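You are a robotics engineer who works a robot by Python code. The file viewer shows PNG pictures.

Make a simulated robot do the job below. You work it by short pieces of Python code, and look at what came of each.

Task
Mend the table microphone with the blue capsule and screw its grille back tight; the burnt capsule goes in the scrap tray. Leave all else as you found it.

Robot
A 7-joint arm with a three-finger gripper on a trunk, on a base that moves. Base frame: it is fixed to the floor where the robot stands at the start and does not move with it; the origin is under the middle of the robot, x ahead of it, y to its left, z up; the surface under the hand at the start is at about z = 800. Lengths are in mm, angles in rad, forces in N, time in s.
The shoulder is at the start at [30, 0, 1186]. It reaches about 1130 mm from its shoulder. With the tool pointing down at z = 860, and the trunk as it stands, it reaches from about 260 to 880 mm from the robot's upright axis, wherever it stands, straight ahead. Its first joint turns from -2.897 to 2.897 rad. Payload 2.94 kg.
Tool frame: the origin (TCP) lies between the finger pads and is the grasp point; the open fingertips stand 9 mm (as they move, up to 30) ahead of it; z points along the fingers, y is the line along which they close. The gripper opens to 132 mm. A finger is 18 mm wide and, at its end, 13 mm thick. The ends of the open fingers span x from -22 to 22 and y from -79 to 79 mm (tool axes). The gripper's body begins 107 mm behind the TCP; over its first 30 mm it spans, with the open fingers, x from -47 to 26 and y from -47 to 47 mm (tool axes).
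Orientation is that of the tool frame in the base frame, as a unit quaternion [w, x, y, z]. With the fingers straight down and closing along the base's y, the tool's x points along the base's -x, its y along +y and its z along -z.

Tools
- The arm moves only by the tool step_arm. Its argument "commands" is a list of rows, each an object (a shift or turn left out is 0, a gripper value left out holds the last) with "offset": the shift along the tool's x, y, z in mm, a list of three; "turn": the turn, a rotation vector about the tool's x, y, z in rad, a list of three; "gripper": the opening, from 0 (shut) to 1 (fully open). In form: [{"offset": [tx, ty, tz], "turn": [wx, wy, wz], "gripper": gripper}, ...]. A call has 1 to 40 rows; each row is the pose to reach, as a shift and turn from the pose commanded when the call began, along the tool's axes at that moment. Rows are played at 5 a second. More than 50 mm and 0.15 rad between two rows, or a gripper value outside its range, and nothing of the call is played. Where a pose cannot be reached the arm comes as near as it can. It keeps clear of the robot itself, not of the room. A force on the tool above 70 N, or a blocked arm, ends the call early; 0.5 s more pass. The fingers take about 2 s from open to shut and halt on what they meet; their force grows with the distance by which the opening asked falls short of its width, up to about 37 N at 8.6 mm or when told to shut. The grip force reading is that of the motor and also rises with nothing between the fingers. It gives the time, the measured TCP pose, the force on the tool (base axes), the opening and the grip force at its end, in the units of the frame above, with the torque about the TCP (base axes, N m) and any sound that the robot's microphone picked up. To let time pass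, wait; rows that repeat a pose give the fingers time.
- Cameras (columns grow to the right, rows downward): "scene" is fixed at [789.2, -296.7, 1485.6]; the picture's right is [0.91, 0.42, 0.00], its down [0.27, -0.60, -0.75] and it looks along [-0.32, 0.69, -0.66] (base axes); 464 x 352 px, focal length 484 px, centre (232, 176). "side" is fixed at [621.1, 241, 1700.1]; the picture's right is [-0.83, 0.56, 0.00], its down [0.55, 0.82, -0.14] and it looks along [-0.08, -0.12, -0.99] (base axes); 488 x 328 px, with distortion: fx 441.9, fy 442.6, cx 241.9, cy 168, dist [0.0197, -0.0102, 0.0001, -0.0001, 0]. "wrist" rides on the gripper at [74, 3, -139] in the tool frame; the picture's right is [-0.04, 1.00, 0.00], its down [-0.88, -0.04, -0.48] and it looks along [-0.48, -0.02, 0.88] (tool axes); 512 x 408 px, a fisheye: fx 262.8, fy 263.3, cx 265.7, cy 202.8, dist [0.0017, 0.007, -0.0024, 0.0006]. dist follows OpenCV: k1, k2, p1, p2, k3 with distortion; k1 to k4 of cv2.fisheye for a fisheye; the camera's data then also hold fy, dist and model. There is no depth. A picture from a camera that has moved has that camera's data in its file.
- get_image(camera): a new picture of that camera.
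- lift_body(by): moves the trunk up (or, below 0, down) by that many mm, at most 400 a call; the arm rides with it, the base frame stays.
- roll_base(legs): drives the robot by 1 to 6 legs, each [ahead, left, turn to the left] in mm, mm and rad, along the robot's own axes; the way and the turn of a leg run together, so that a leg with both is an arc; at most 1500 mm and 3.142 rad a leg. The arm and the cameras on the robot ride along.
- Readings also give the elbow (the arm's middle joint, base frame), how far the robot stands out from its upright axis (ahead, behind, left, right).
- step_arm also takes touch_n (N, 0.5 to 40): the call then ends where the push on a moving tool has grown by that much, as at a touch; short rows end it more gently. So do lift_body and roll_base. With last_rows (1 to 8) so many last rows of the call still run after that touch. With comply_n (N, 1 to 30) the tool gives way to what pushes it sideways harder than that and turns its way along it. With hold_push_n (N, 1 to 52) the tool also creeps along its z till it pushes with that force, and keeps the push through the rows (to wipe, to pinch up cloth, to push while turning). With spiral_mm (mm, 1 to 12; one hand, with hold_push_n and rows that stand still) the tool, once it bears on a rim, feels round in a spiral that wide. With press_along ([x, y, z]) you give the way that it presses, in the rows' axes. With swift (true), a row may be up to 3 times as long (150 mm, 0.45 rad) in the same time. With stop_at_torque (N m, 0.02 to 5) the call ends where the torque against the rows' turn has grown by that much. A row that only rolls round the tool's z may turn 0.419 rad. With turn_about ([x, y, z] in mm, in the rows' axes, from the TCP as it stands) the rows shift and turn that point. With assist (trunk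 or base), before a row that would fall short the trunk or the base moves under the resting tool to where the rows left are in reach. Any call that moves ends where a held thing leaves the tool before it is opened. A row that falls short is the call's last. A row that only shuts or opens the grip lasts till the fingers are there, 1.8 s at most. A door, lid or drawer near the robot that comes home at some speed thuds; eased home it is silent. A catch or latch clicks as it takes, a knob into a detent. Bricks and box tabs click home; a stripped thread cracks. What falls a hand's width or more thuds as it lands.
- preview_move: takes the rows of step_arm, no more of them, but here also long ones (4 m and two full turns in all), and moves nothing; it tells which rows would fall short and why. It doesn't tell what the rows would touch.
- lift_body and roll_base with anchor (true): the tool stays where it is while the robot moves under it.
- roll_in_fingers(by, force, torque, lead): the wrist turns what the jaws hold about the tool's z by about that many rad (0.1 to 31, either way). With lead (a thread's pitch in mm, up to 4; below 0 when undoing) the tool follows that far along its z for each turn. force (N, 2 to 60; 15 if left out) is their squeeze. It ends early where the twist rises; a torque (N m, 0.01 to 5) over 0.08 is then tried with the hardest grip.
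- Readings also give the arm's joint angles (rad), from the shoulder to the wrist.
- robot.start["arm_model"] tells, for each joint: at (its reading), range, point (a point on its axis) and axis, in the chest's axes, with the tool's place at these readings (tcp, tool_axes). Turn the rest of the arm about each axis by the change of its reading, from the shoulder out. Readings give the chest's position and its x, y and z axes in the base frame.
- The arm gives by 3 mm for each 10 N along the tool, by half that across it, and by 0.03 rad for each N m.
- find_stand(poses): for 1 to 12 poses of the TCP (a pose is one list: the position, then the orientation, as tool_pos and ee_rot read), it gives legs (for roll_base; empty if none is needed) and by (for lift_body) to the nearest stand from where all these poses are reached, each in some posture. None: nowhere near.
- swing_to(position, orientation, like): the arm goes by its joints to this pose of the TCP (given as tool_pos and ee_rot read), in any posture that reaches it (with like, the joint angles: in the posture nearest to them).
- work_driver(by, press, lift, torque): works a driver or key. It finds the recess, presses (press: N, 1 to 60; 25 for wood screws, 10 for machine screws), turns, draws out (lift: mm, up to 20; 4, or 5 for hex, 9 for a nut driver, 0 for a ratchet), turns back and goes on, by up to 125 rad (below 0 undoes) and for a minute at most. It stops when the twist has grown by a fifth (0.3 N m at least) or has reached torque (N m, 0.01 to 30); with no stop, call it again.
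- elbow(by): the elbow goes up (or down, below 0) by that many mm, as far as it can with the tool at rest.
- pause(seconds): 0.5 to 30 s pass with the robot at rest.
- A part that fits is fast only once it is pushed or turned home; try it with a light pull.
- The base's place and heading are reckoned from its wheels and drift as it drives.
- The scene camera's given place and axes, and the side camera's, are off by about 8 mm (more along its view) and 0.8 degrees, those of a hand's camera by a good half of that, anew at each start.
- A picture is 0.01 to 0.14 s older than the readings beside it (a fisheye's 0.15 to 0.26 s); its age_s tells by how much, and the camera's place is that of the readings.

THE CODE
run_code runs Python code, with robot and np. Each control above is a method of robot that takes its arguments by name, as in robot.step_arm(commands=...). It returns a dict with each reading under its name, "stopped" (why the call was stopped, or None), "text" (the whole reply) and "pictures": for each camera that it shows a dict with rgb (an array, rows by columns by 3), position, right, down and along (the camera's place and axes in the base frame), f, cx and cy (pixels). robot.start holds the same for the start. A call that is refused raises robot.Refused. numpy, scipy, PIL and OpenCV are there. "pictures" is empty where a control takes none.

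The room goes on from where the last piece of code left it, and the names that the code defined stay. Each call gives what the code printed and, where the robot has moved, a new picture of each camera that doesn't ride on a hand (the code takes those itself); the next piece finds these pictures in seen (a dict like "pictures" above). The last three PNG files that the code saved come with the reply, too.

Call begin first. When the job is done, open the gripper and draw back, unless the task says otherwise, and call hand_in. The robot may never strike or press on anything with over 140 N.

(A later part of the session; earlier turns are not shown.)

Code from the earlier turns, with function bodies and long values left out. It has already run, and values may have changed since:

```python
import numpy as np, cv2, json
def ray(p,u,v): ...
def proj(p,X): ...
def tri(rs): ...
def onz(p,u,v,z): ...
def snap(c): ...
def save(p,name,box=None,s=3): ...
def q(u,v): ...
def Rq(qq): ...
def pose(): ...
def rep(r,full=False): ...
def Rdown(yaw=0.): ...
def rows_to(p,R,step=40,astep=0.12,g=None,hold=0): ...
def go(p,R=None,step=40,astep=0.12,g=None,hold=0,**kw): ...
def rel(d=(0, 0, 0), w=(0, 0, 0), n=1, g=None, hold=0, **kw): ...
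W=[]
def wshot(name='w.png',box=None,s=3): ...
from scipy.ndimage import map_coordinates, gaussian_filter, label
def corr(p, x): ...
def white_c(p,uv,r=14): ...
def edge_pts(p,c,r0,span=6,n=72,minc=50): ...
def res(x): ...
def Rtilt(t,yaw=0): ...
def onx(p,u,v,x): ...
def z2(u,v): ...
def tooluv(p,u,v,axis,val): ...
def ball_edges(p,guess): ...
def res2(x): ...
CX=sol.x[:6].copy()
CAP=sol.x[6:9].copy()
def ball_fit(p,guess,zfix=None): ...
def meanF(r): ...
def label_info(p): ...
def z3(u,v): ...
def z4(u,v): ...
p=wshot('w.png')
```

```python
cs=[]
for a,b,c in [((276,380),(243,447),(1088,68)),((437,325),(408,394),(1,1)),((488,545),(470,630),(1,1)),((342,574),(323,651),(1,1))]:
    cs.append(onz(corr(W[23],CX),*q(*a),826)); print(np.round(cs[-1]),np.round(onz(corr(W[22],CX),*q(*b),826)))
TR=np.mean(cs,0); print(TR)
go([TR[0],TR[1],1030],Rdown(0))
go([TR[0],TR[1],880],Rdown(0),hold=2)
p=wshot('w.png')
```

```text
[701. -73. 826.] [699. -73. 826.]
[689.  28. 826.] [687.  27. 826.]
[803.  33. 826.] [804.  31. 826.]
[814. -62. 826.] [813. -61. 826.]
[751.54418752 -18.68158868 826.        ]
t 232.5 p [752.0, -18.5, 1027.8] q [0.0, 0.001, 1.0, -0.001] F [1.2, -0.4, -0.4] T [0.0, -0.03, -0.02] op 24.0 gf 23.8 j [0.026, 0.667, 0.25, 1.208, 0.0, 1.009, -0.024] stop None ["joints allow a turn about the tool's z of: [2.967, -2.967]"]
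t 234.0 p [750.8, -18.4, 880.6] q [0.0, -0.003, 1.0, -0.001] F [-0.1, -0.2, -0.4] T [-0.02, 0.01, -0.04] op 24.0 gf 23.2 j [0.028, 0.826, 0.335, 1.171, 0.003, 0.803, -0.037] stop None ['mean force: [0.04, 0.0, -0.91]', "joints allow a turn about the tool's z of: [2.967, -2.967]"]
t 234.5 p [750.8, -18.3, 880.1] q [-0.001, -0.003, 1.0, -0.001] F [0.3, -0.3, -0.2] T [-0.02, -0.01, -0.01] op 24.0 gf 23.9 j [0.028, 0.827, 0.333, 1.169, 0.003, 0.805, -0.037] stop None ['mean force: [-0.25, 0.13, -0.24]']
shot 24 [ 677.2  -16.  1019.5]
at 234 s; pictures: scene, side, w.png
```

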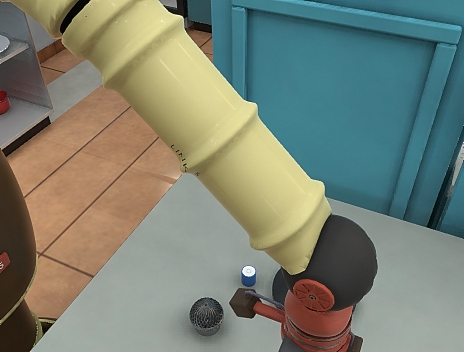

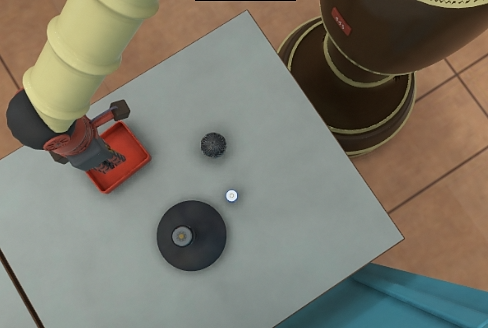

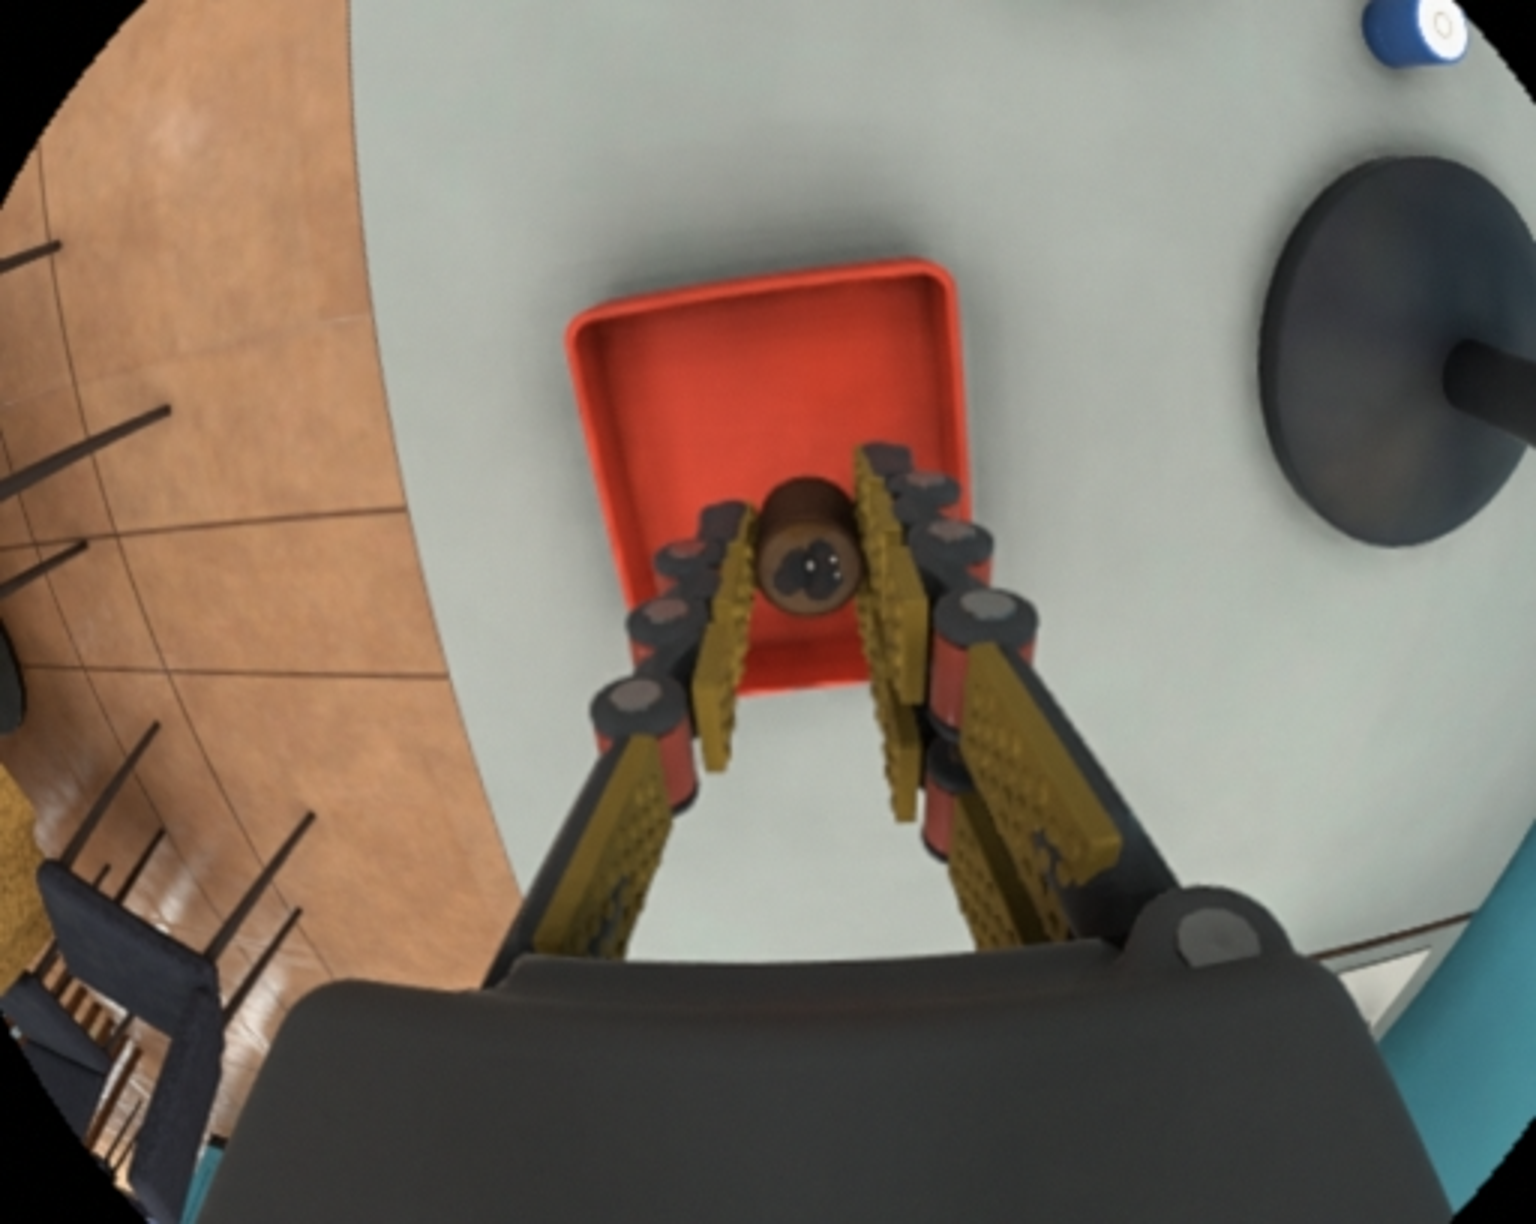

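```python
go([750,-22,852],Rdown(0),step=6,touch_n=3)
rel((0,0,-22),n=22,touch_n=2.5)
rel((0,0,-0.5),hold=2)
rel(g=28/132,hold=2)
rel(g=38/132,hold=1)
rel((0,0,70),n=5)
p=wshot('w.png')
```

```text
t 236.1 p [751.3, -21.7, 853.8] q [0.001, 0.001, 1.0, 0.001] F [0.4, 0.4, -0.4] T [-0.03, -0.01, 0.0] op 24.0 gf 23.7 j [0.035, 0.862, 0.346, 1.154, 0.007, 0.771, -0.037] stop None ["joints allow a turn about the tool's z of: [2.967, -2.967]"]
t 240.0 p [749.8, -22.6, 839.1] q [0.002, 0.001, 1.0, 0.001] F [0.0, 0.4, 0.4] T [0.02, 0.0, -0.02] op 24.0 gf 22.9 j [0.033, 0.88, 0.353, 1.147, 0.007, 0.752, -0.037] stop stopped in row 17: the force on the tool changed by as much as was asked; the commanded pose now lies on the row's line, as far along as the tool got ["joints allow a turn about the tool's z of: [2.967, -2.967]", "stopped in row 17: the force on the tool changed by as much as was asked; the commanded pose now lies on the row's line, as far along as the tool got"]
t 240.6 p [751.9, -23.2, 839.5] q [0.003, 0.0, 1.0, 0.002] F [0.2, -0.5, 1.5] T [-0.02, -0.02, 0.03] op 24.0 gf 22.8 j [0.033, 0.883, 0.351, 1.141, 0.007, 0.754, -0.035] stop None ['mean force: [-0.31, -0.06, 1.26]', "joints allow a turn about the tool's z of: [2.967, -2.967]"]
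t 242.0 p [751.3, -21.8, 839.2] q [0.002, 0.0, 1.0, 0.001] F [-0.1, 0.6, 0.0] T [-0.03, -0.02, 0.03] op 27.6 gf 0.1 j [0.033, 0.883, 0.353, 1.143, 0.005, 0.754, -0.035] stop None ['mean force: [0.07, -0.03, 0.65]', "joints allow a turn about the tool's z of: [2.967, -2.967]"]
t 243.2 p [751.7, -21.5, 839.5] q [0.001, 0.001, 1.0, 0.001] F [-0.4, 0.7, -0.6] T [0.02, -0.01, 0.01] op 37.9 gf 0.1 j [0.033, 0.885, 0.351, 1.141, 0.003, 0.756, -0.033] stop None ['mean force: [-0.06, 0.22, 0.04]', "joints allow a turn about the tool's z of: [2.967, -2.967]"]
t 244.7 p [751.2, -23.2, 908.9] q [0.002, 0.001, 1.0, 0.001] F [-0.2, -0.7, -0.3] T [0.01, -0.02, -0.04] op 37.9 gf 0.1 j [0.035, 0.784, 0.33, 1.185, 0.003, 0.834, -0.035] stop None ["joints allow a turn about the tool's z of: [2.967, -2.967]"]
t 245.2 p [751.2, -23.2, 909.0] q [0.001, 0.001, 1.0, 0.001] F [-0.5, -0.1, 0.1] T [-0.01, -0.01, 0.01] op 37.9 gf 0.1 j [0.035, 0.784, 0.33, 1.185, 0.003, 0.834, -0.035] stop None ['mean force: [-0.01, -0.02, -0.06]']
shot 25 [ 676.   -19.5 1048.1]
at 245 s; pictures: scene, side, w.png
```

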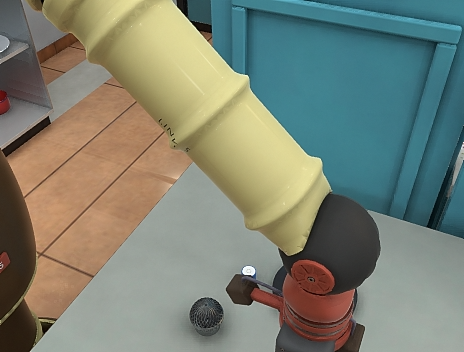

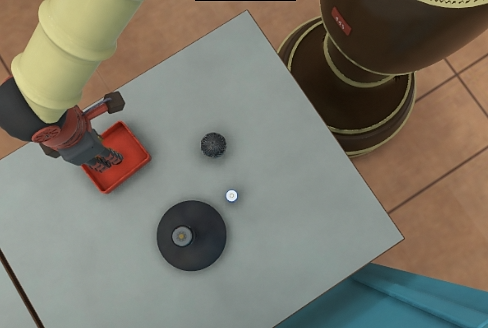

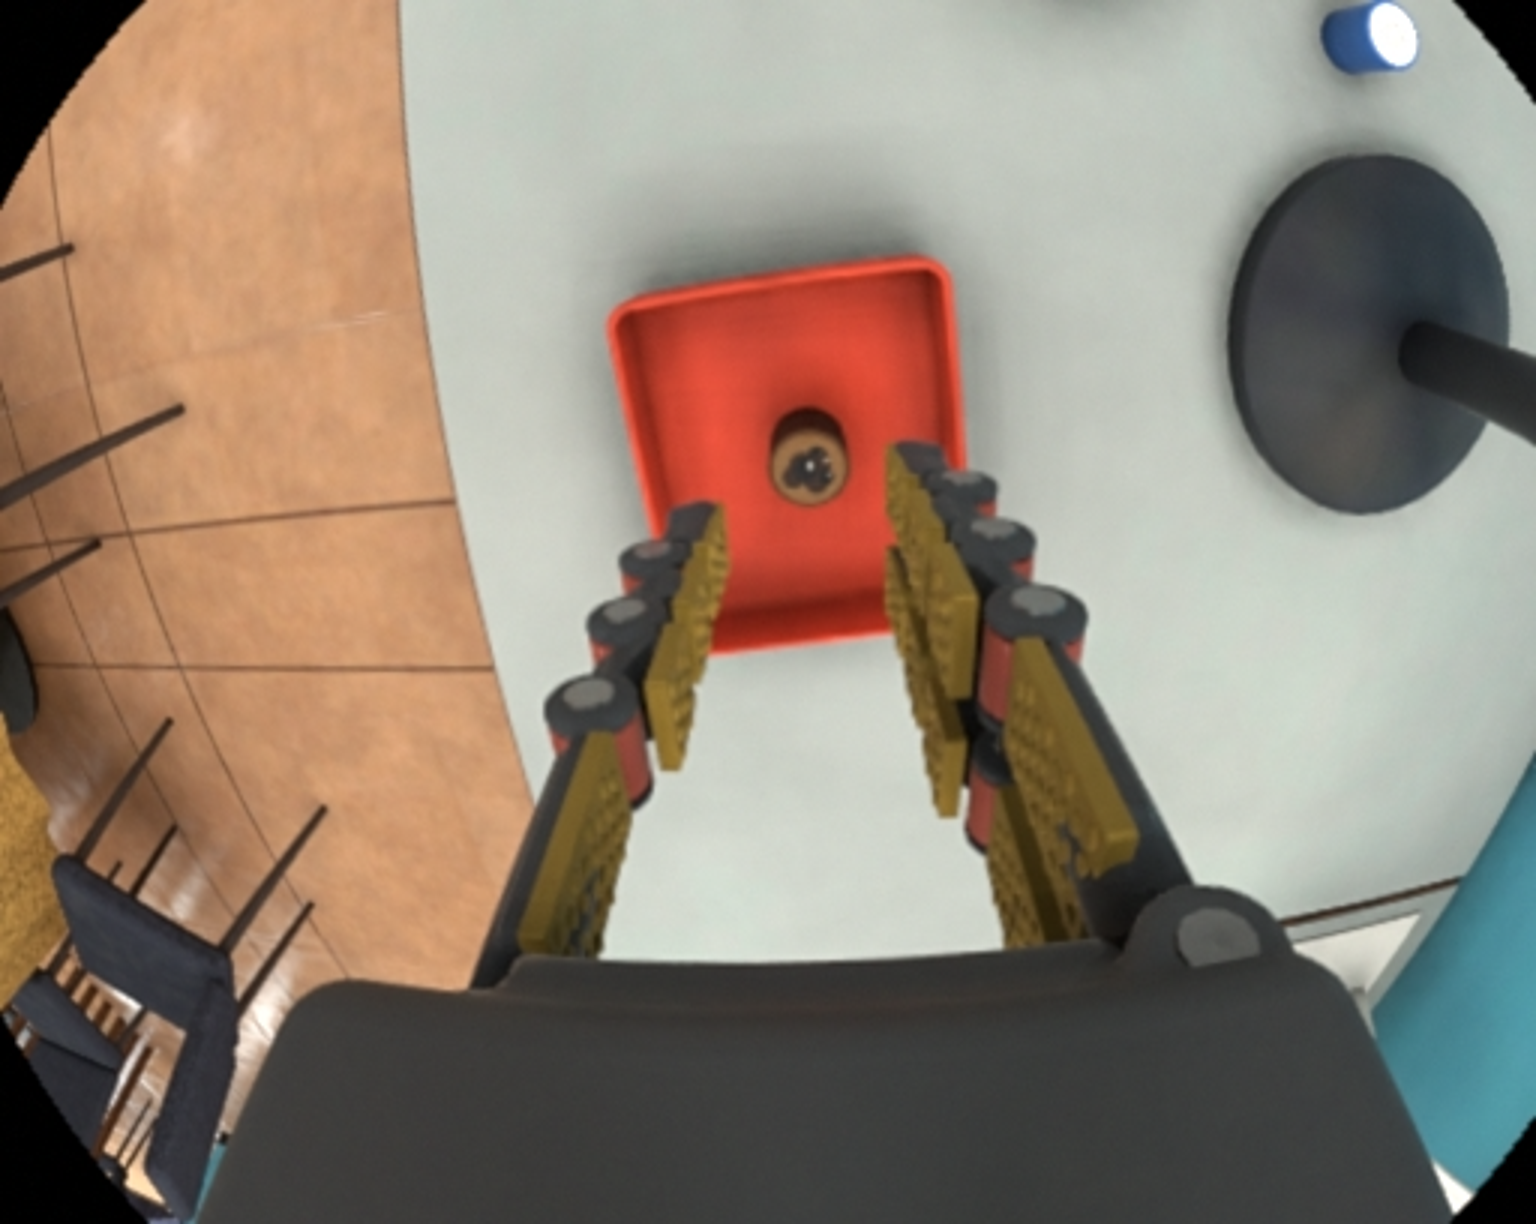

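```python
go([740,-20,1020],Rdown(0),g=42/132)
go([596.6,177,1020],Rdown(0))
go([596.6,177,875],Rdown(0),hold=2)
go([596.6,177,862],Rdown(0),hold=2)
p=wshot('w.png'); save(p,'w2.png',(215,110,325,230),9)
c,rr=white_c(p,proj(corr(p,CX),CAP)[0],r=24); print(c,rr,onz(corr(p,CX),*c,CAP[2]),tooluv(p,*c,2,p['tp'][2]-CAP[2]))
```

```text
t 246.2 p [737.6, -18.4, 1020.9] q [0.002, 0.001, 1.0, 0.0] F [-0.1, -0.4, -0.4] T [0.02, 0.01, 0.02] op 41.9 gf 0.1 j [0.028, 0.63, 0.288, 1.244, 0.002, 0.97, -0.028] stop None ["joints allow a turn about the tool's z of: [2.967, -2.967]"]
t 248.5 p [596.5, 176.1, 1019.5] q [-0.003, 0.001, 1.0, -0.001] F [0.0, 0.1, -0.1] T [-0.02, 0.0, 0.01] op 41.9 gf 0.0 j [-0.298, 0.353, 0.412, 1.574, 0.002, 0.803, 0.3] stop None ["joints allow a turn about the tool's z of: [2.618, -3.316]"]
t 250.1 p [598.0, 174.3, 876.0] q [0.0, -0.003, 1.0, 0.001] F [0.0, 0.0, 0.9] T [-0.01, 0.01, -0.01] op 41.9 gf 0.1 j [-0.297, 0.538, 0.517, 1.515, 0.005, 0.569, 0.286] stop None ['mean force: [0.53, 0.01, -0.35]', "joints allow a turn about the tool's z of: [2.618, -3.316]"]
t 251.2 p [597.5, 178.2, 860.1] q [0.0, 0.002, 1.0, 0.001] F [0.0, 0.1, -0.3] T [-0.02, 0.03, -0.05] op 41.9 gf 0.0 j [-0.304, 0.559, 0.525, 1.504, 0.003, 0.545, 0.302] stop None ['mean force: [0.42, -0.01, 0.11]', "joints allow a turn about the tool's z of: [2.618, -3.316]"]
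t 251.7 p [597.7, 178.5, 860.5] q [0.0, 0.002, 1.0, 0.001] F [-0.6, 0.2, -0.2] T [0.03, -0.01, -0.02] op 41.9 gf 0.1 j [-0.304, 0.559, 0.525, 1.504, 0.003, 0.545, 0.304] stop None ['mean force: [0.15, -0.25, -0.07]']
shot 26 [ 522.4  183.3 1001.4]
Traceback (most recent call last):
  File "code29", line 7, in <module>
    c,rr=white_c(p,proj(corr(p,CX),CAP)[0],r=24); print(c,rr,onz(corr(p,CX),*c,CAP[2]),tooluv(p,*c,2,p['tp'][2]-CAP[2]))
         ~~~~~~~^^^^^^^^^^^^^^^^^^^^^^^^^^^^^^^^
  File "code5", line 14, in white_c
    lab,n=label(m); k=np.argmax(np.bincount(lab.ravel())[1:])+1
                      ~~~~~~~~~^^^^^^^^^^^^^^^^^^^^^^^^^^^^^^
ValueError: attempt to get argmax of an empty sequence
at 252 s; pictures: scene, side, w.png, w2.png
```

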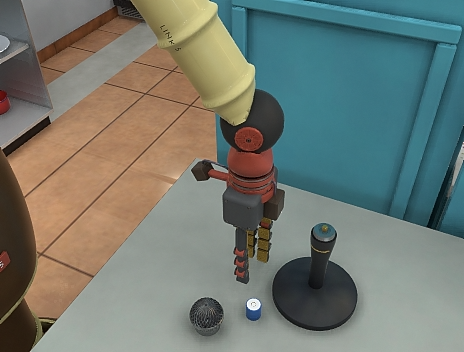

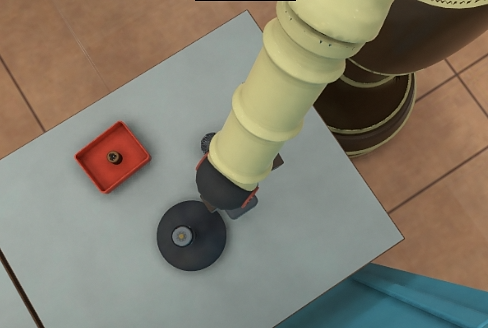

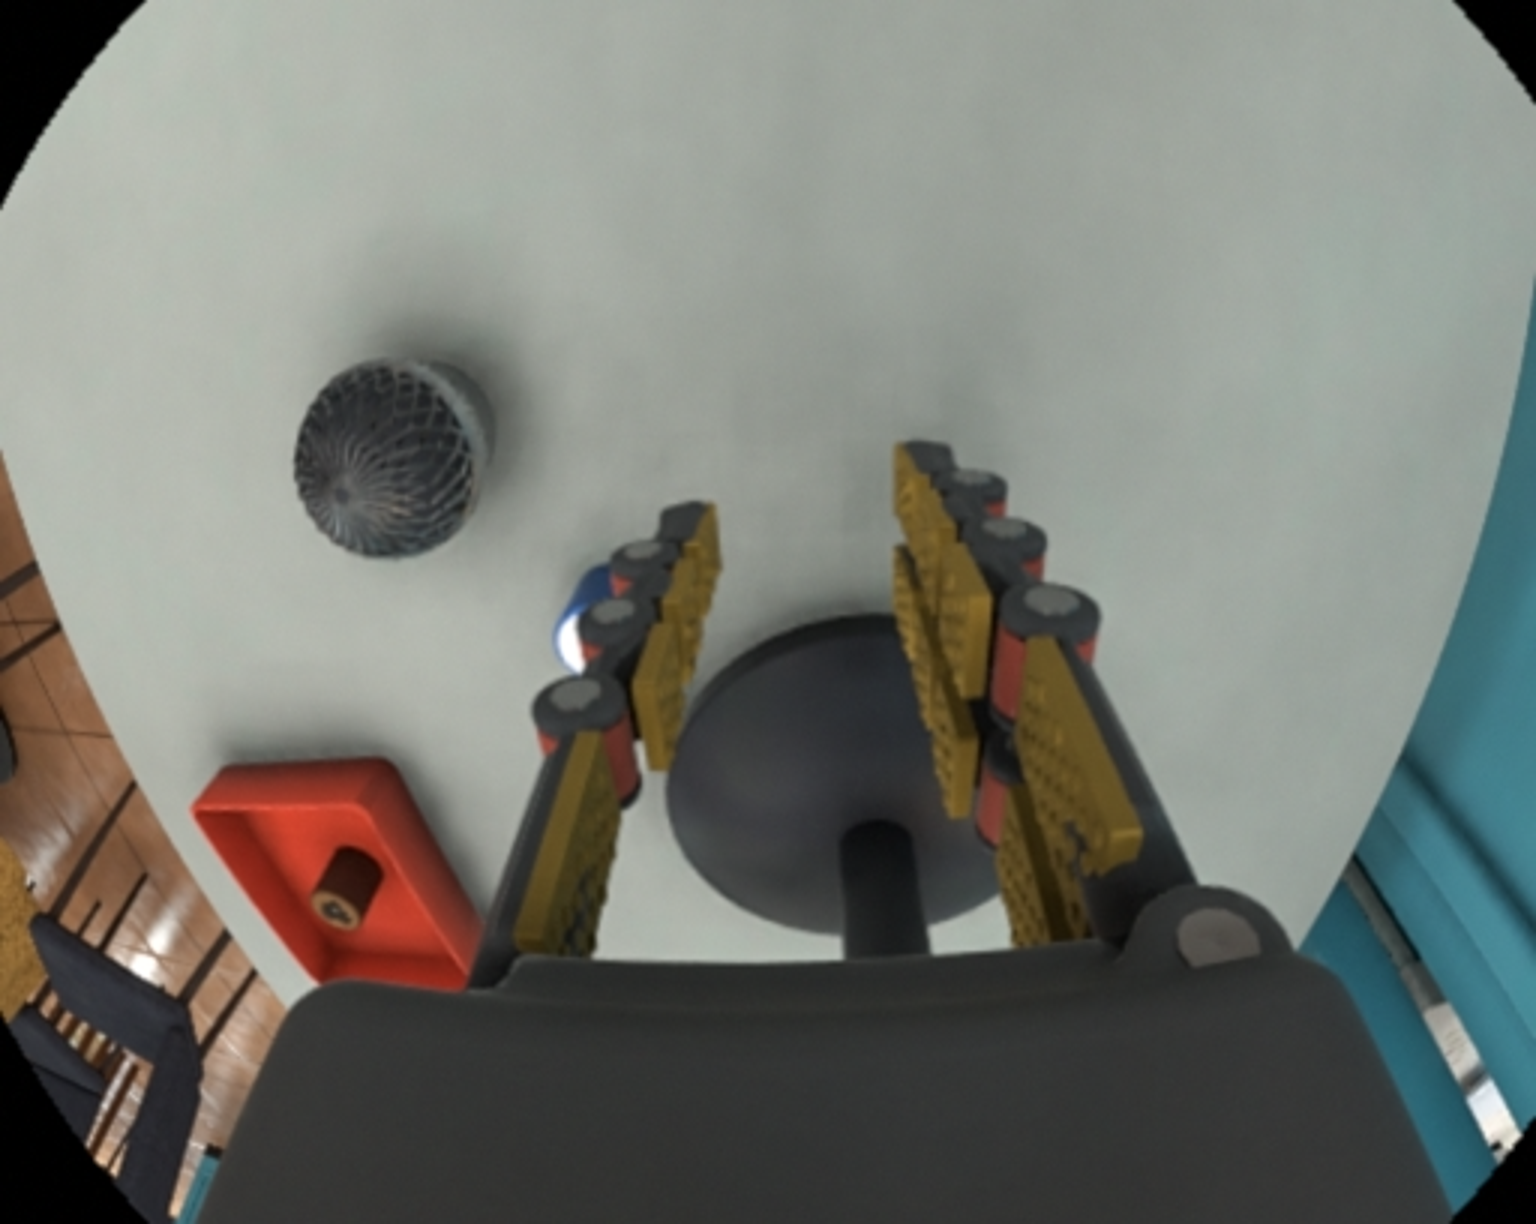

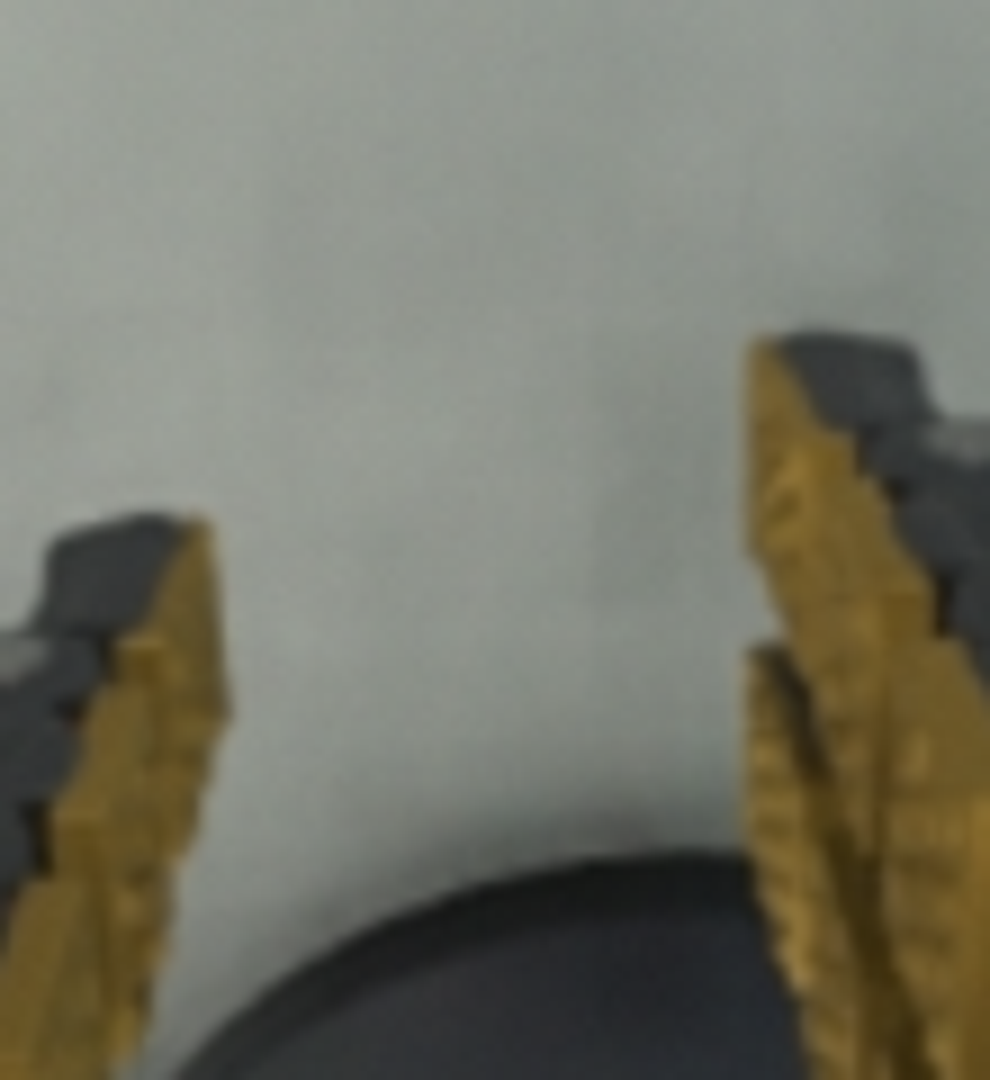

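```python
go([597,177,930],Rdown(0))
sc=snap('scene'); save(sc,'s.png',(180,200,380,345),5)
go([615,130,930],Rdown(0),hold=2)
p=wshot('w.png')
g=onz(sc,253.5,303,826); print(g)
c,rr=white_c(p,proj(corr(p,CX),g)[0],r=26); print(c,rr,onz(corr(p,CX),*c,CAP[2]))
save(p,'w2.png',(int(c[0])-45,int(c[1])-45,int(c[0])+45,int(c[1])+45),10)
```

```text
t 253.1 p [597.9, 177.4, 932.3] q [0.0, 0.002, 1.0, 0.001] F [0.1, -0.5, -0.4] T [0.02, -0.03, -0.01] op 41.9 gf 0.0 j [-0.3, 0.452, 0.485, 1.546, 0.003, 0.649, 0.302] stop None ["joints allow a turn about the tool's z of: [2.618, -3.316]"]
t 254.7 p [614.8, 131.0, 929.1] q [-0.001, -0.003, 1.0, -0.002] F [0.1, -0.3, -0.3] T [0.02, 0.01, 0.01] op 41.9 gf 0.0 j [-0.218, 0.466, 0.483, 1.532, -0.005, 0.656, 0.216] stop None ['mean force: [0.06, -0.36, -0.33]', "joints allow a turn about the tool's z of: [2.793, -3.142]"]
t 255.2 p [614.8, 130.9, 929.2] q [0.0, -0.003, 1.0, -0.002] F [0.4, 0.2, 0.7] T [-0.01, 0.01, 0.01] op 41.9 gf 0.0 j [-0.218, 0.464, 0.483, 1.532, -0.005, 0.654, 0.216] stop None ['mean force: [-0.14, 0.06, 0.03]']
shot 27 [ 539.8  133.6 1067.8]
[632.23237103 125.72067661 826.        ]
[257.84259259 162.25308642] 10.155412503859614 [628.4861354  119.49640058 822.89251337]
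at 255 s; pictures: scene, side, s.png, w.png, w2.png
```

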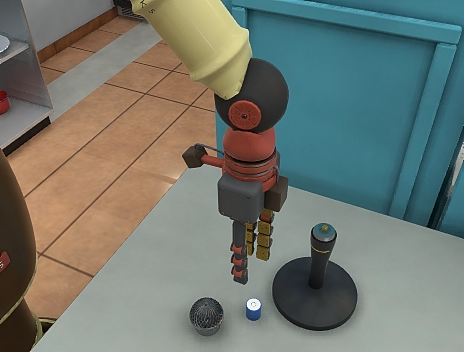

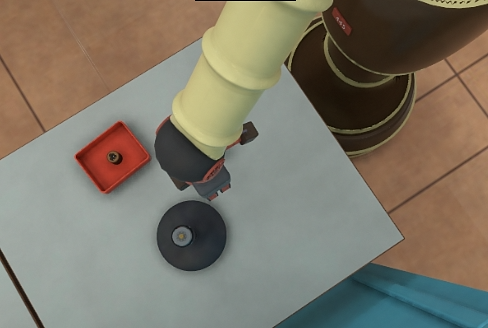

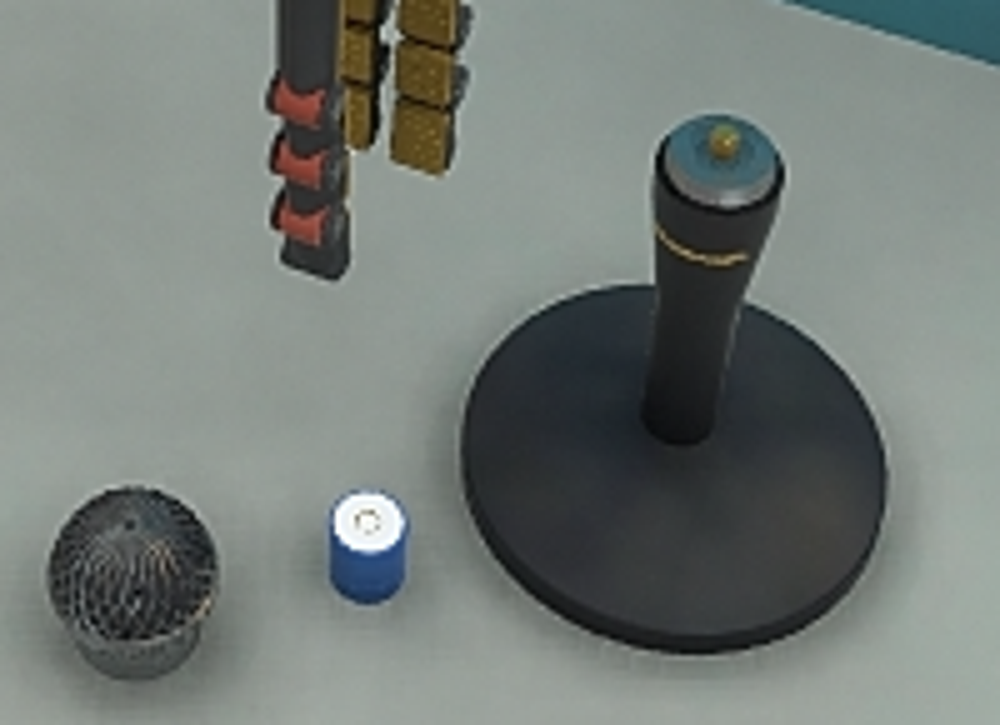

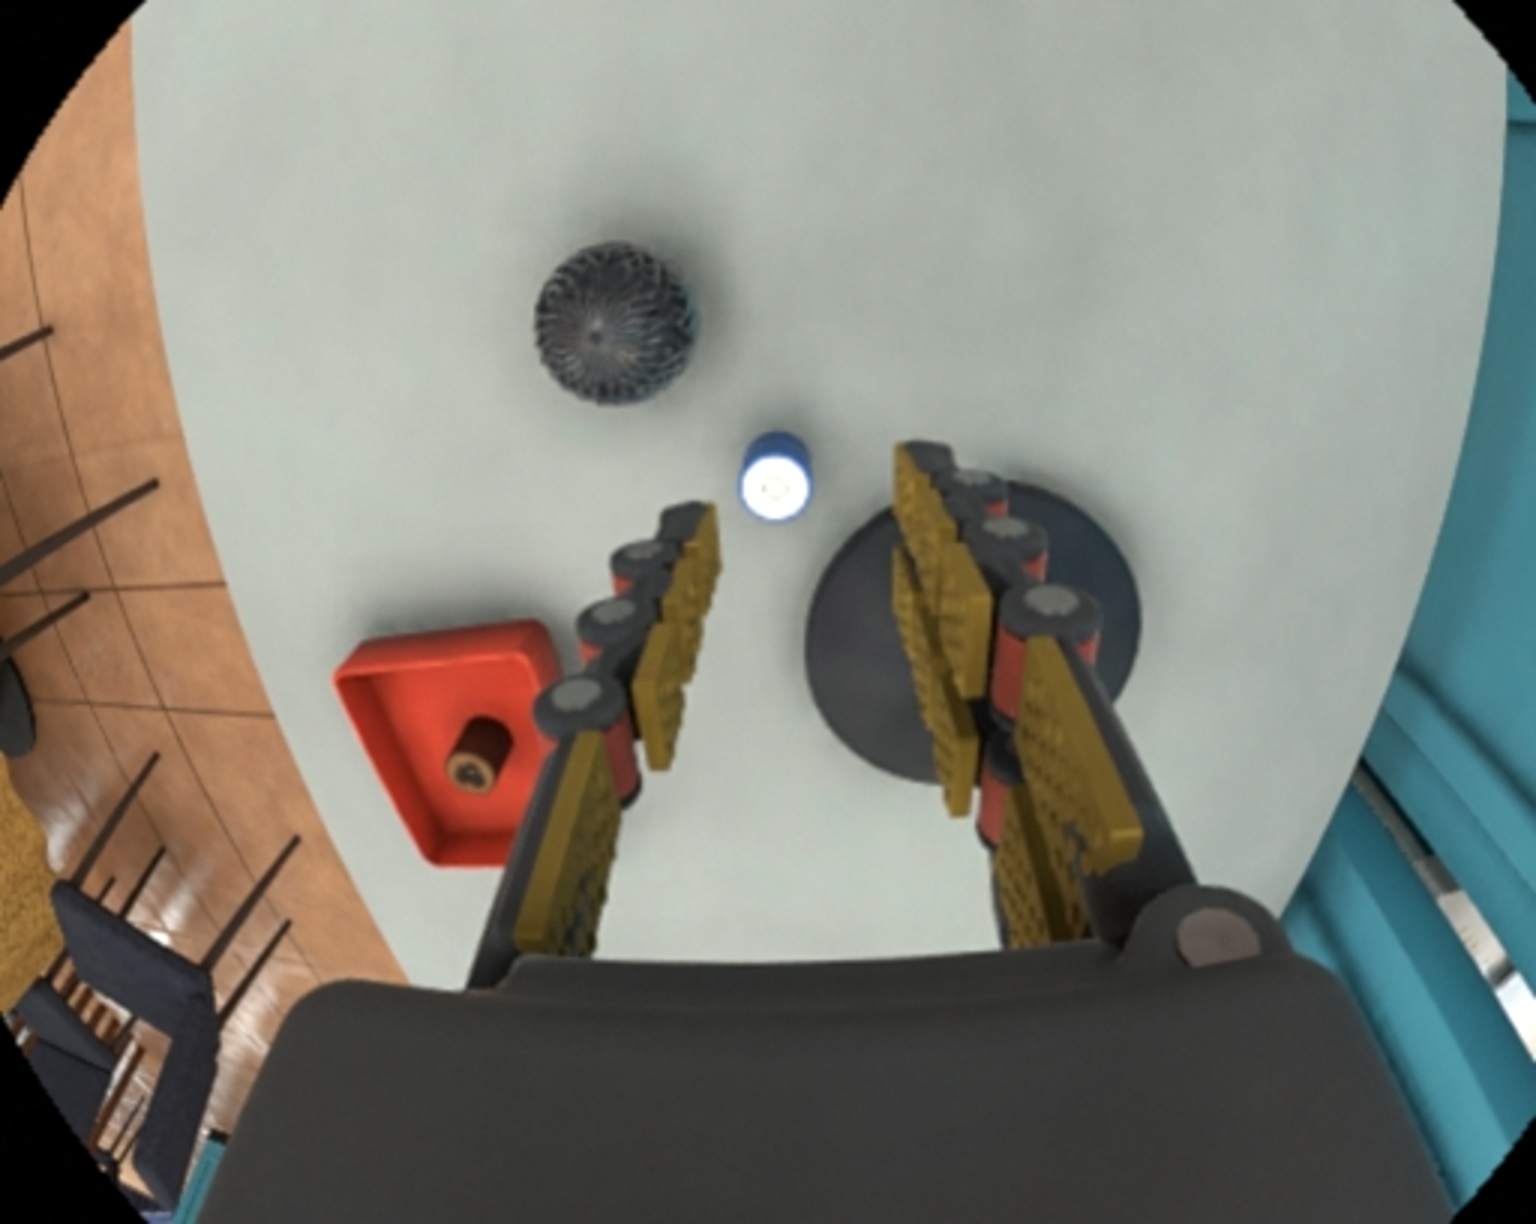

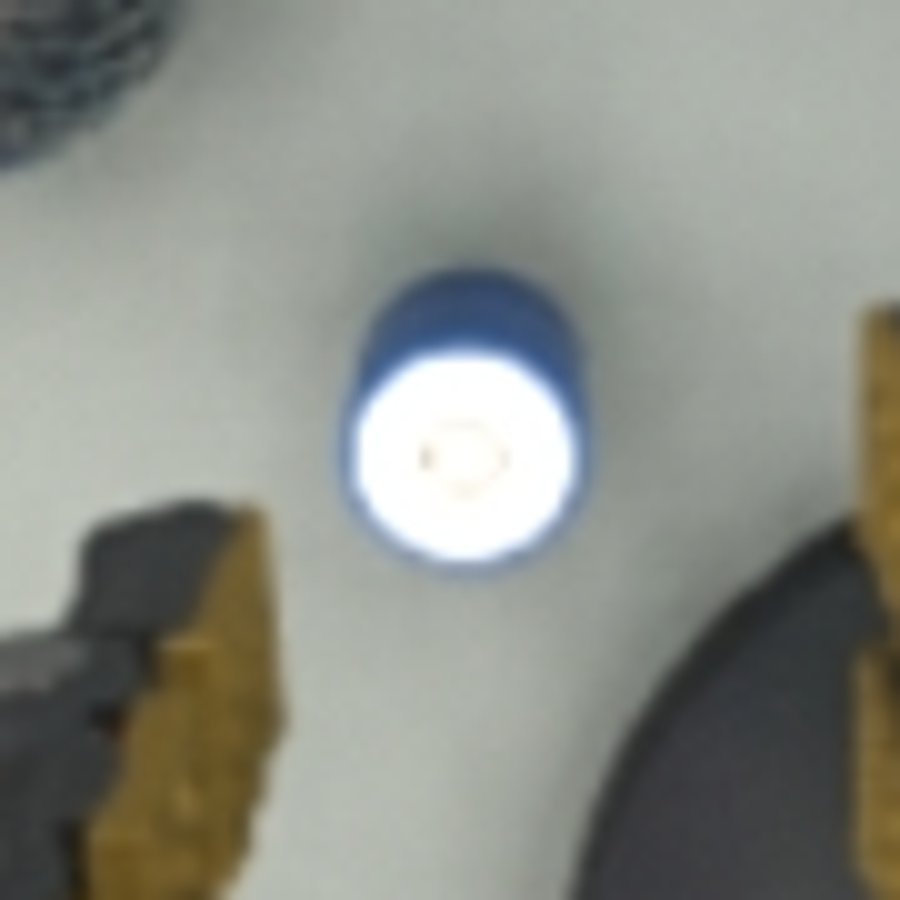

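```python
CAP2=np.array([628.5,119.5,823])
go([628.5,119.5,900],Rdown(0.78))
go([628.5,119.5,866],Rdown(0.78),step=12,hold=2)
p=wshot('w.png')
c,rr=white_c(p,proj(corr(p,CX),CAP2)[0],r=26); print(c,rr,onz(corr(p,CX),*c,CAP[2]),tooluv(p,*c,2,p['tp'][2]-CAP[2]))
save(p,'w2.png',(215,120,325,240),9)
```

```text
t 257.1 p [626.4, 118.9, 898.3] q [0.001, -0.38, 0.925, 0.0] F [0.0, 1.0, -0.1] T [-0.03, 0.0, 0.0] op 41.9 gf 0.1 j [-0.195, 0.525, 0.497, 1.489, 0.0, 0.621, -0.581] stop None ["joints allow a turn about the tool's z of: [3.491, -2.269]"]
t 258.3 p [629.9, 121.0, 867.2] q [0.0, -0.38, 0.925, 0.0] F [0.1, 0.1, 0.5] T [-0.03, 0.02, 0.01] op 41.9 gf 0.0 j [-0.197, 0.578, 0.511, 1.459, -0.002, 0.585, -0.578] stop None ['mean force: [0.25, 0.14, -0.38]', "joints allow a turn about the tool's z of: [3.491, -2.269]"]
t 258.8 p [630.0, 121.1, 866.9] q [0.0, -0.38, 0.925, 0.0] F [0.7, -0.3, -0.1] T [-0.03, 0.01, -0.01] op 41.9 gf 0.1 j [-0.199, 0.579, 0.511, 1.459, -0.002, 0.585, -0.578] stop None ['mean force: [-0.27, -0.01, 0.08]']
shot 28 [ 574.4   71.2 1005.9]
[267.22553191 169.66170213] 12.231338704589191 [628.60349503 118.63049202 822.89251337] [ 2.72922512 -0.77461345 44.00748663]
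at 259 s; pictures: scene, side, w.png, w2.png
```

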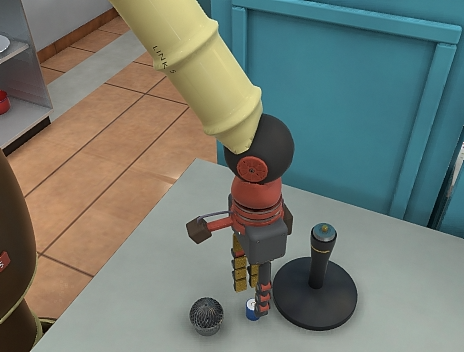

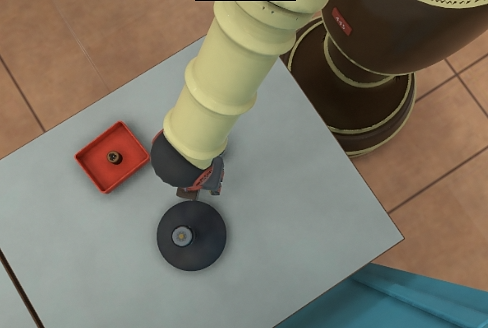

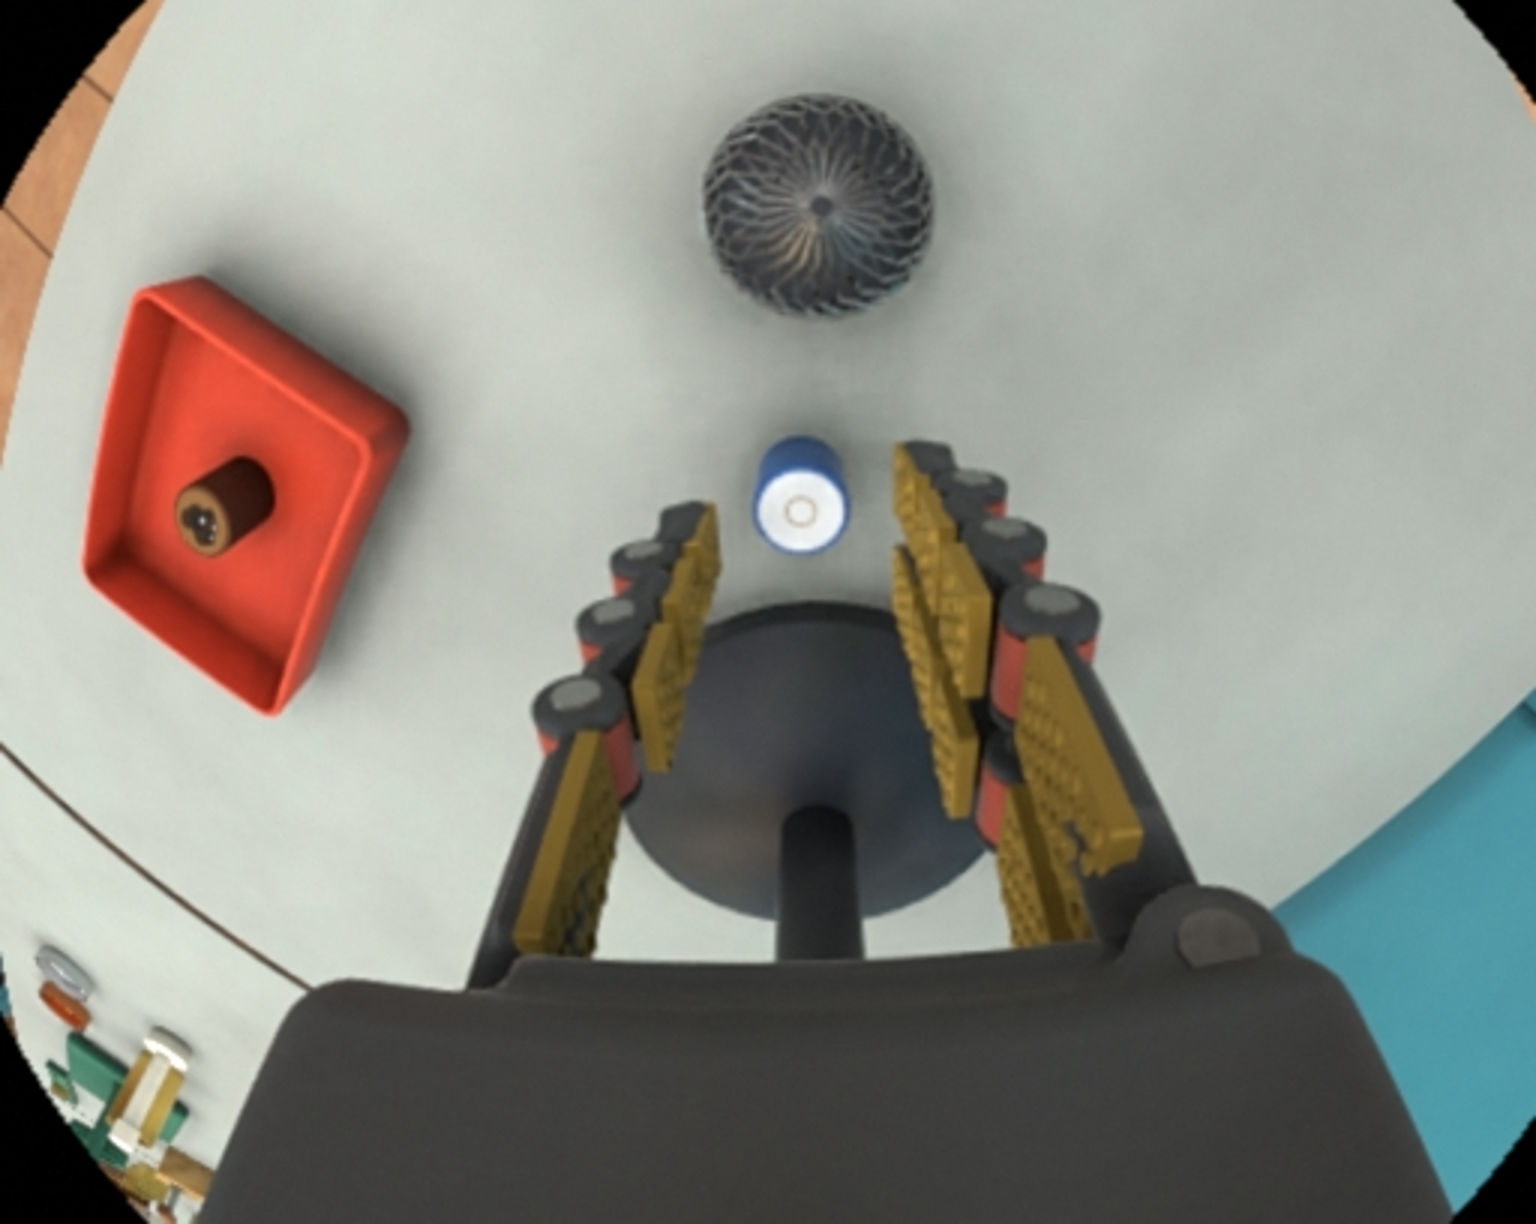

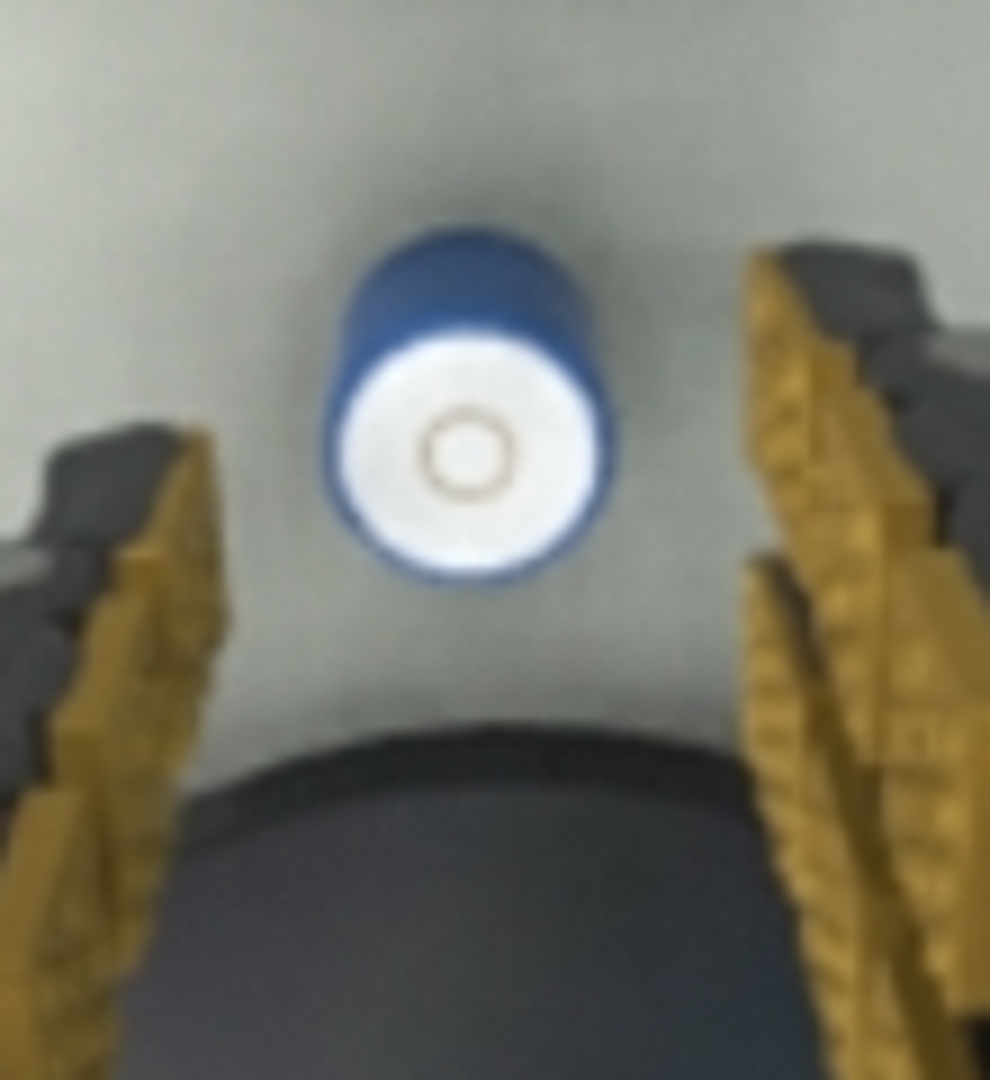

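```python
rel((-1.5,-2.3,-30.5),n=8,touch_n=4)
p=wshot('w.png')
def ring_c(p,uv,r=24):
    u,v=int(round(uv[0])),int(round(uv[1])); a=p['rgb'][v-r:v+r+1,u-r:u+r+1].astype(float)
    mn=a.min(2); bl=a[...,2]-a[...,0]
    from scipy.ndimage import binary_fill_holes
    top=np.percentile(mn[r-8:r+9,r-8:r+9],70)
    m=mn>0.82*top
    lab,n=label(m); 
    ids=lab[r-8:r+9,r-8:r+9].ravel(); k=np.argmax(np.bincount(ids[ids>0]))
    m=binary_fill_holes(lab==k); yy,xx=np.nonzero(m)
    return np.array([xx.mean()+u-r,yy.mean()+v-r]),np.sqrt(m.sum()/np.pi)
c,rr=ring_c(p,(269.4,188)); print(c,rr,tooluv(p,*c,2,p['tp'][2]-824.5), z4(494,622))
save(p,'w2.png',(215,120,325,240),9)
```

```text
t 260.9 p [626.1, 118.1, 836.0] q [-0.001, -0.38, 0.925, -0.002] F [-1.4, 0.3, 1.1] T [0.0, -0.01, -0.03] op 41.9 gf 0.1 j [-0.195, 0.623, 0.531, 1.44, -0.003, 0.541, -0.581] stop None ["joints allow a turn about the tool's z of: [3.491, -2.269]"]
t 261.4 p [626.4, 116.7, 837.4] q [0.0, -0.38, 0.925, -0.002] F [0.5, 0.5, -0.3] T [0.02, 0.01, 0.02] op 41.9 gf 0.0 j [-0.194, 0.621, 0.531, 1.442, -0.002, 0.541, -0.581] stop None ['mean force: [-0.27, -0.41, -0.17]']
shot 29 [572.8  68.2 976.7]
[267.68063584 191.73410405] 14.841510746523857 [-3.64077513 -1.23585886 12.9       ] (269.44444444444446, 188.66666666666669)
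at 261 s; pictures: scene, side, w.png, w2.png
```

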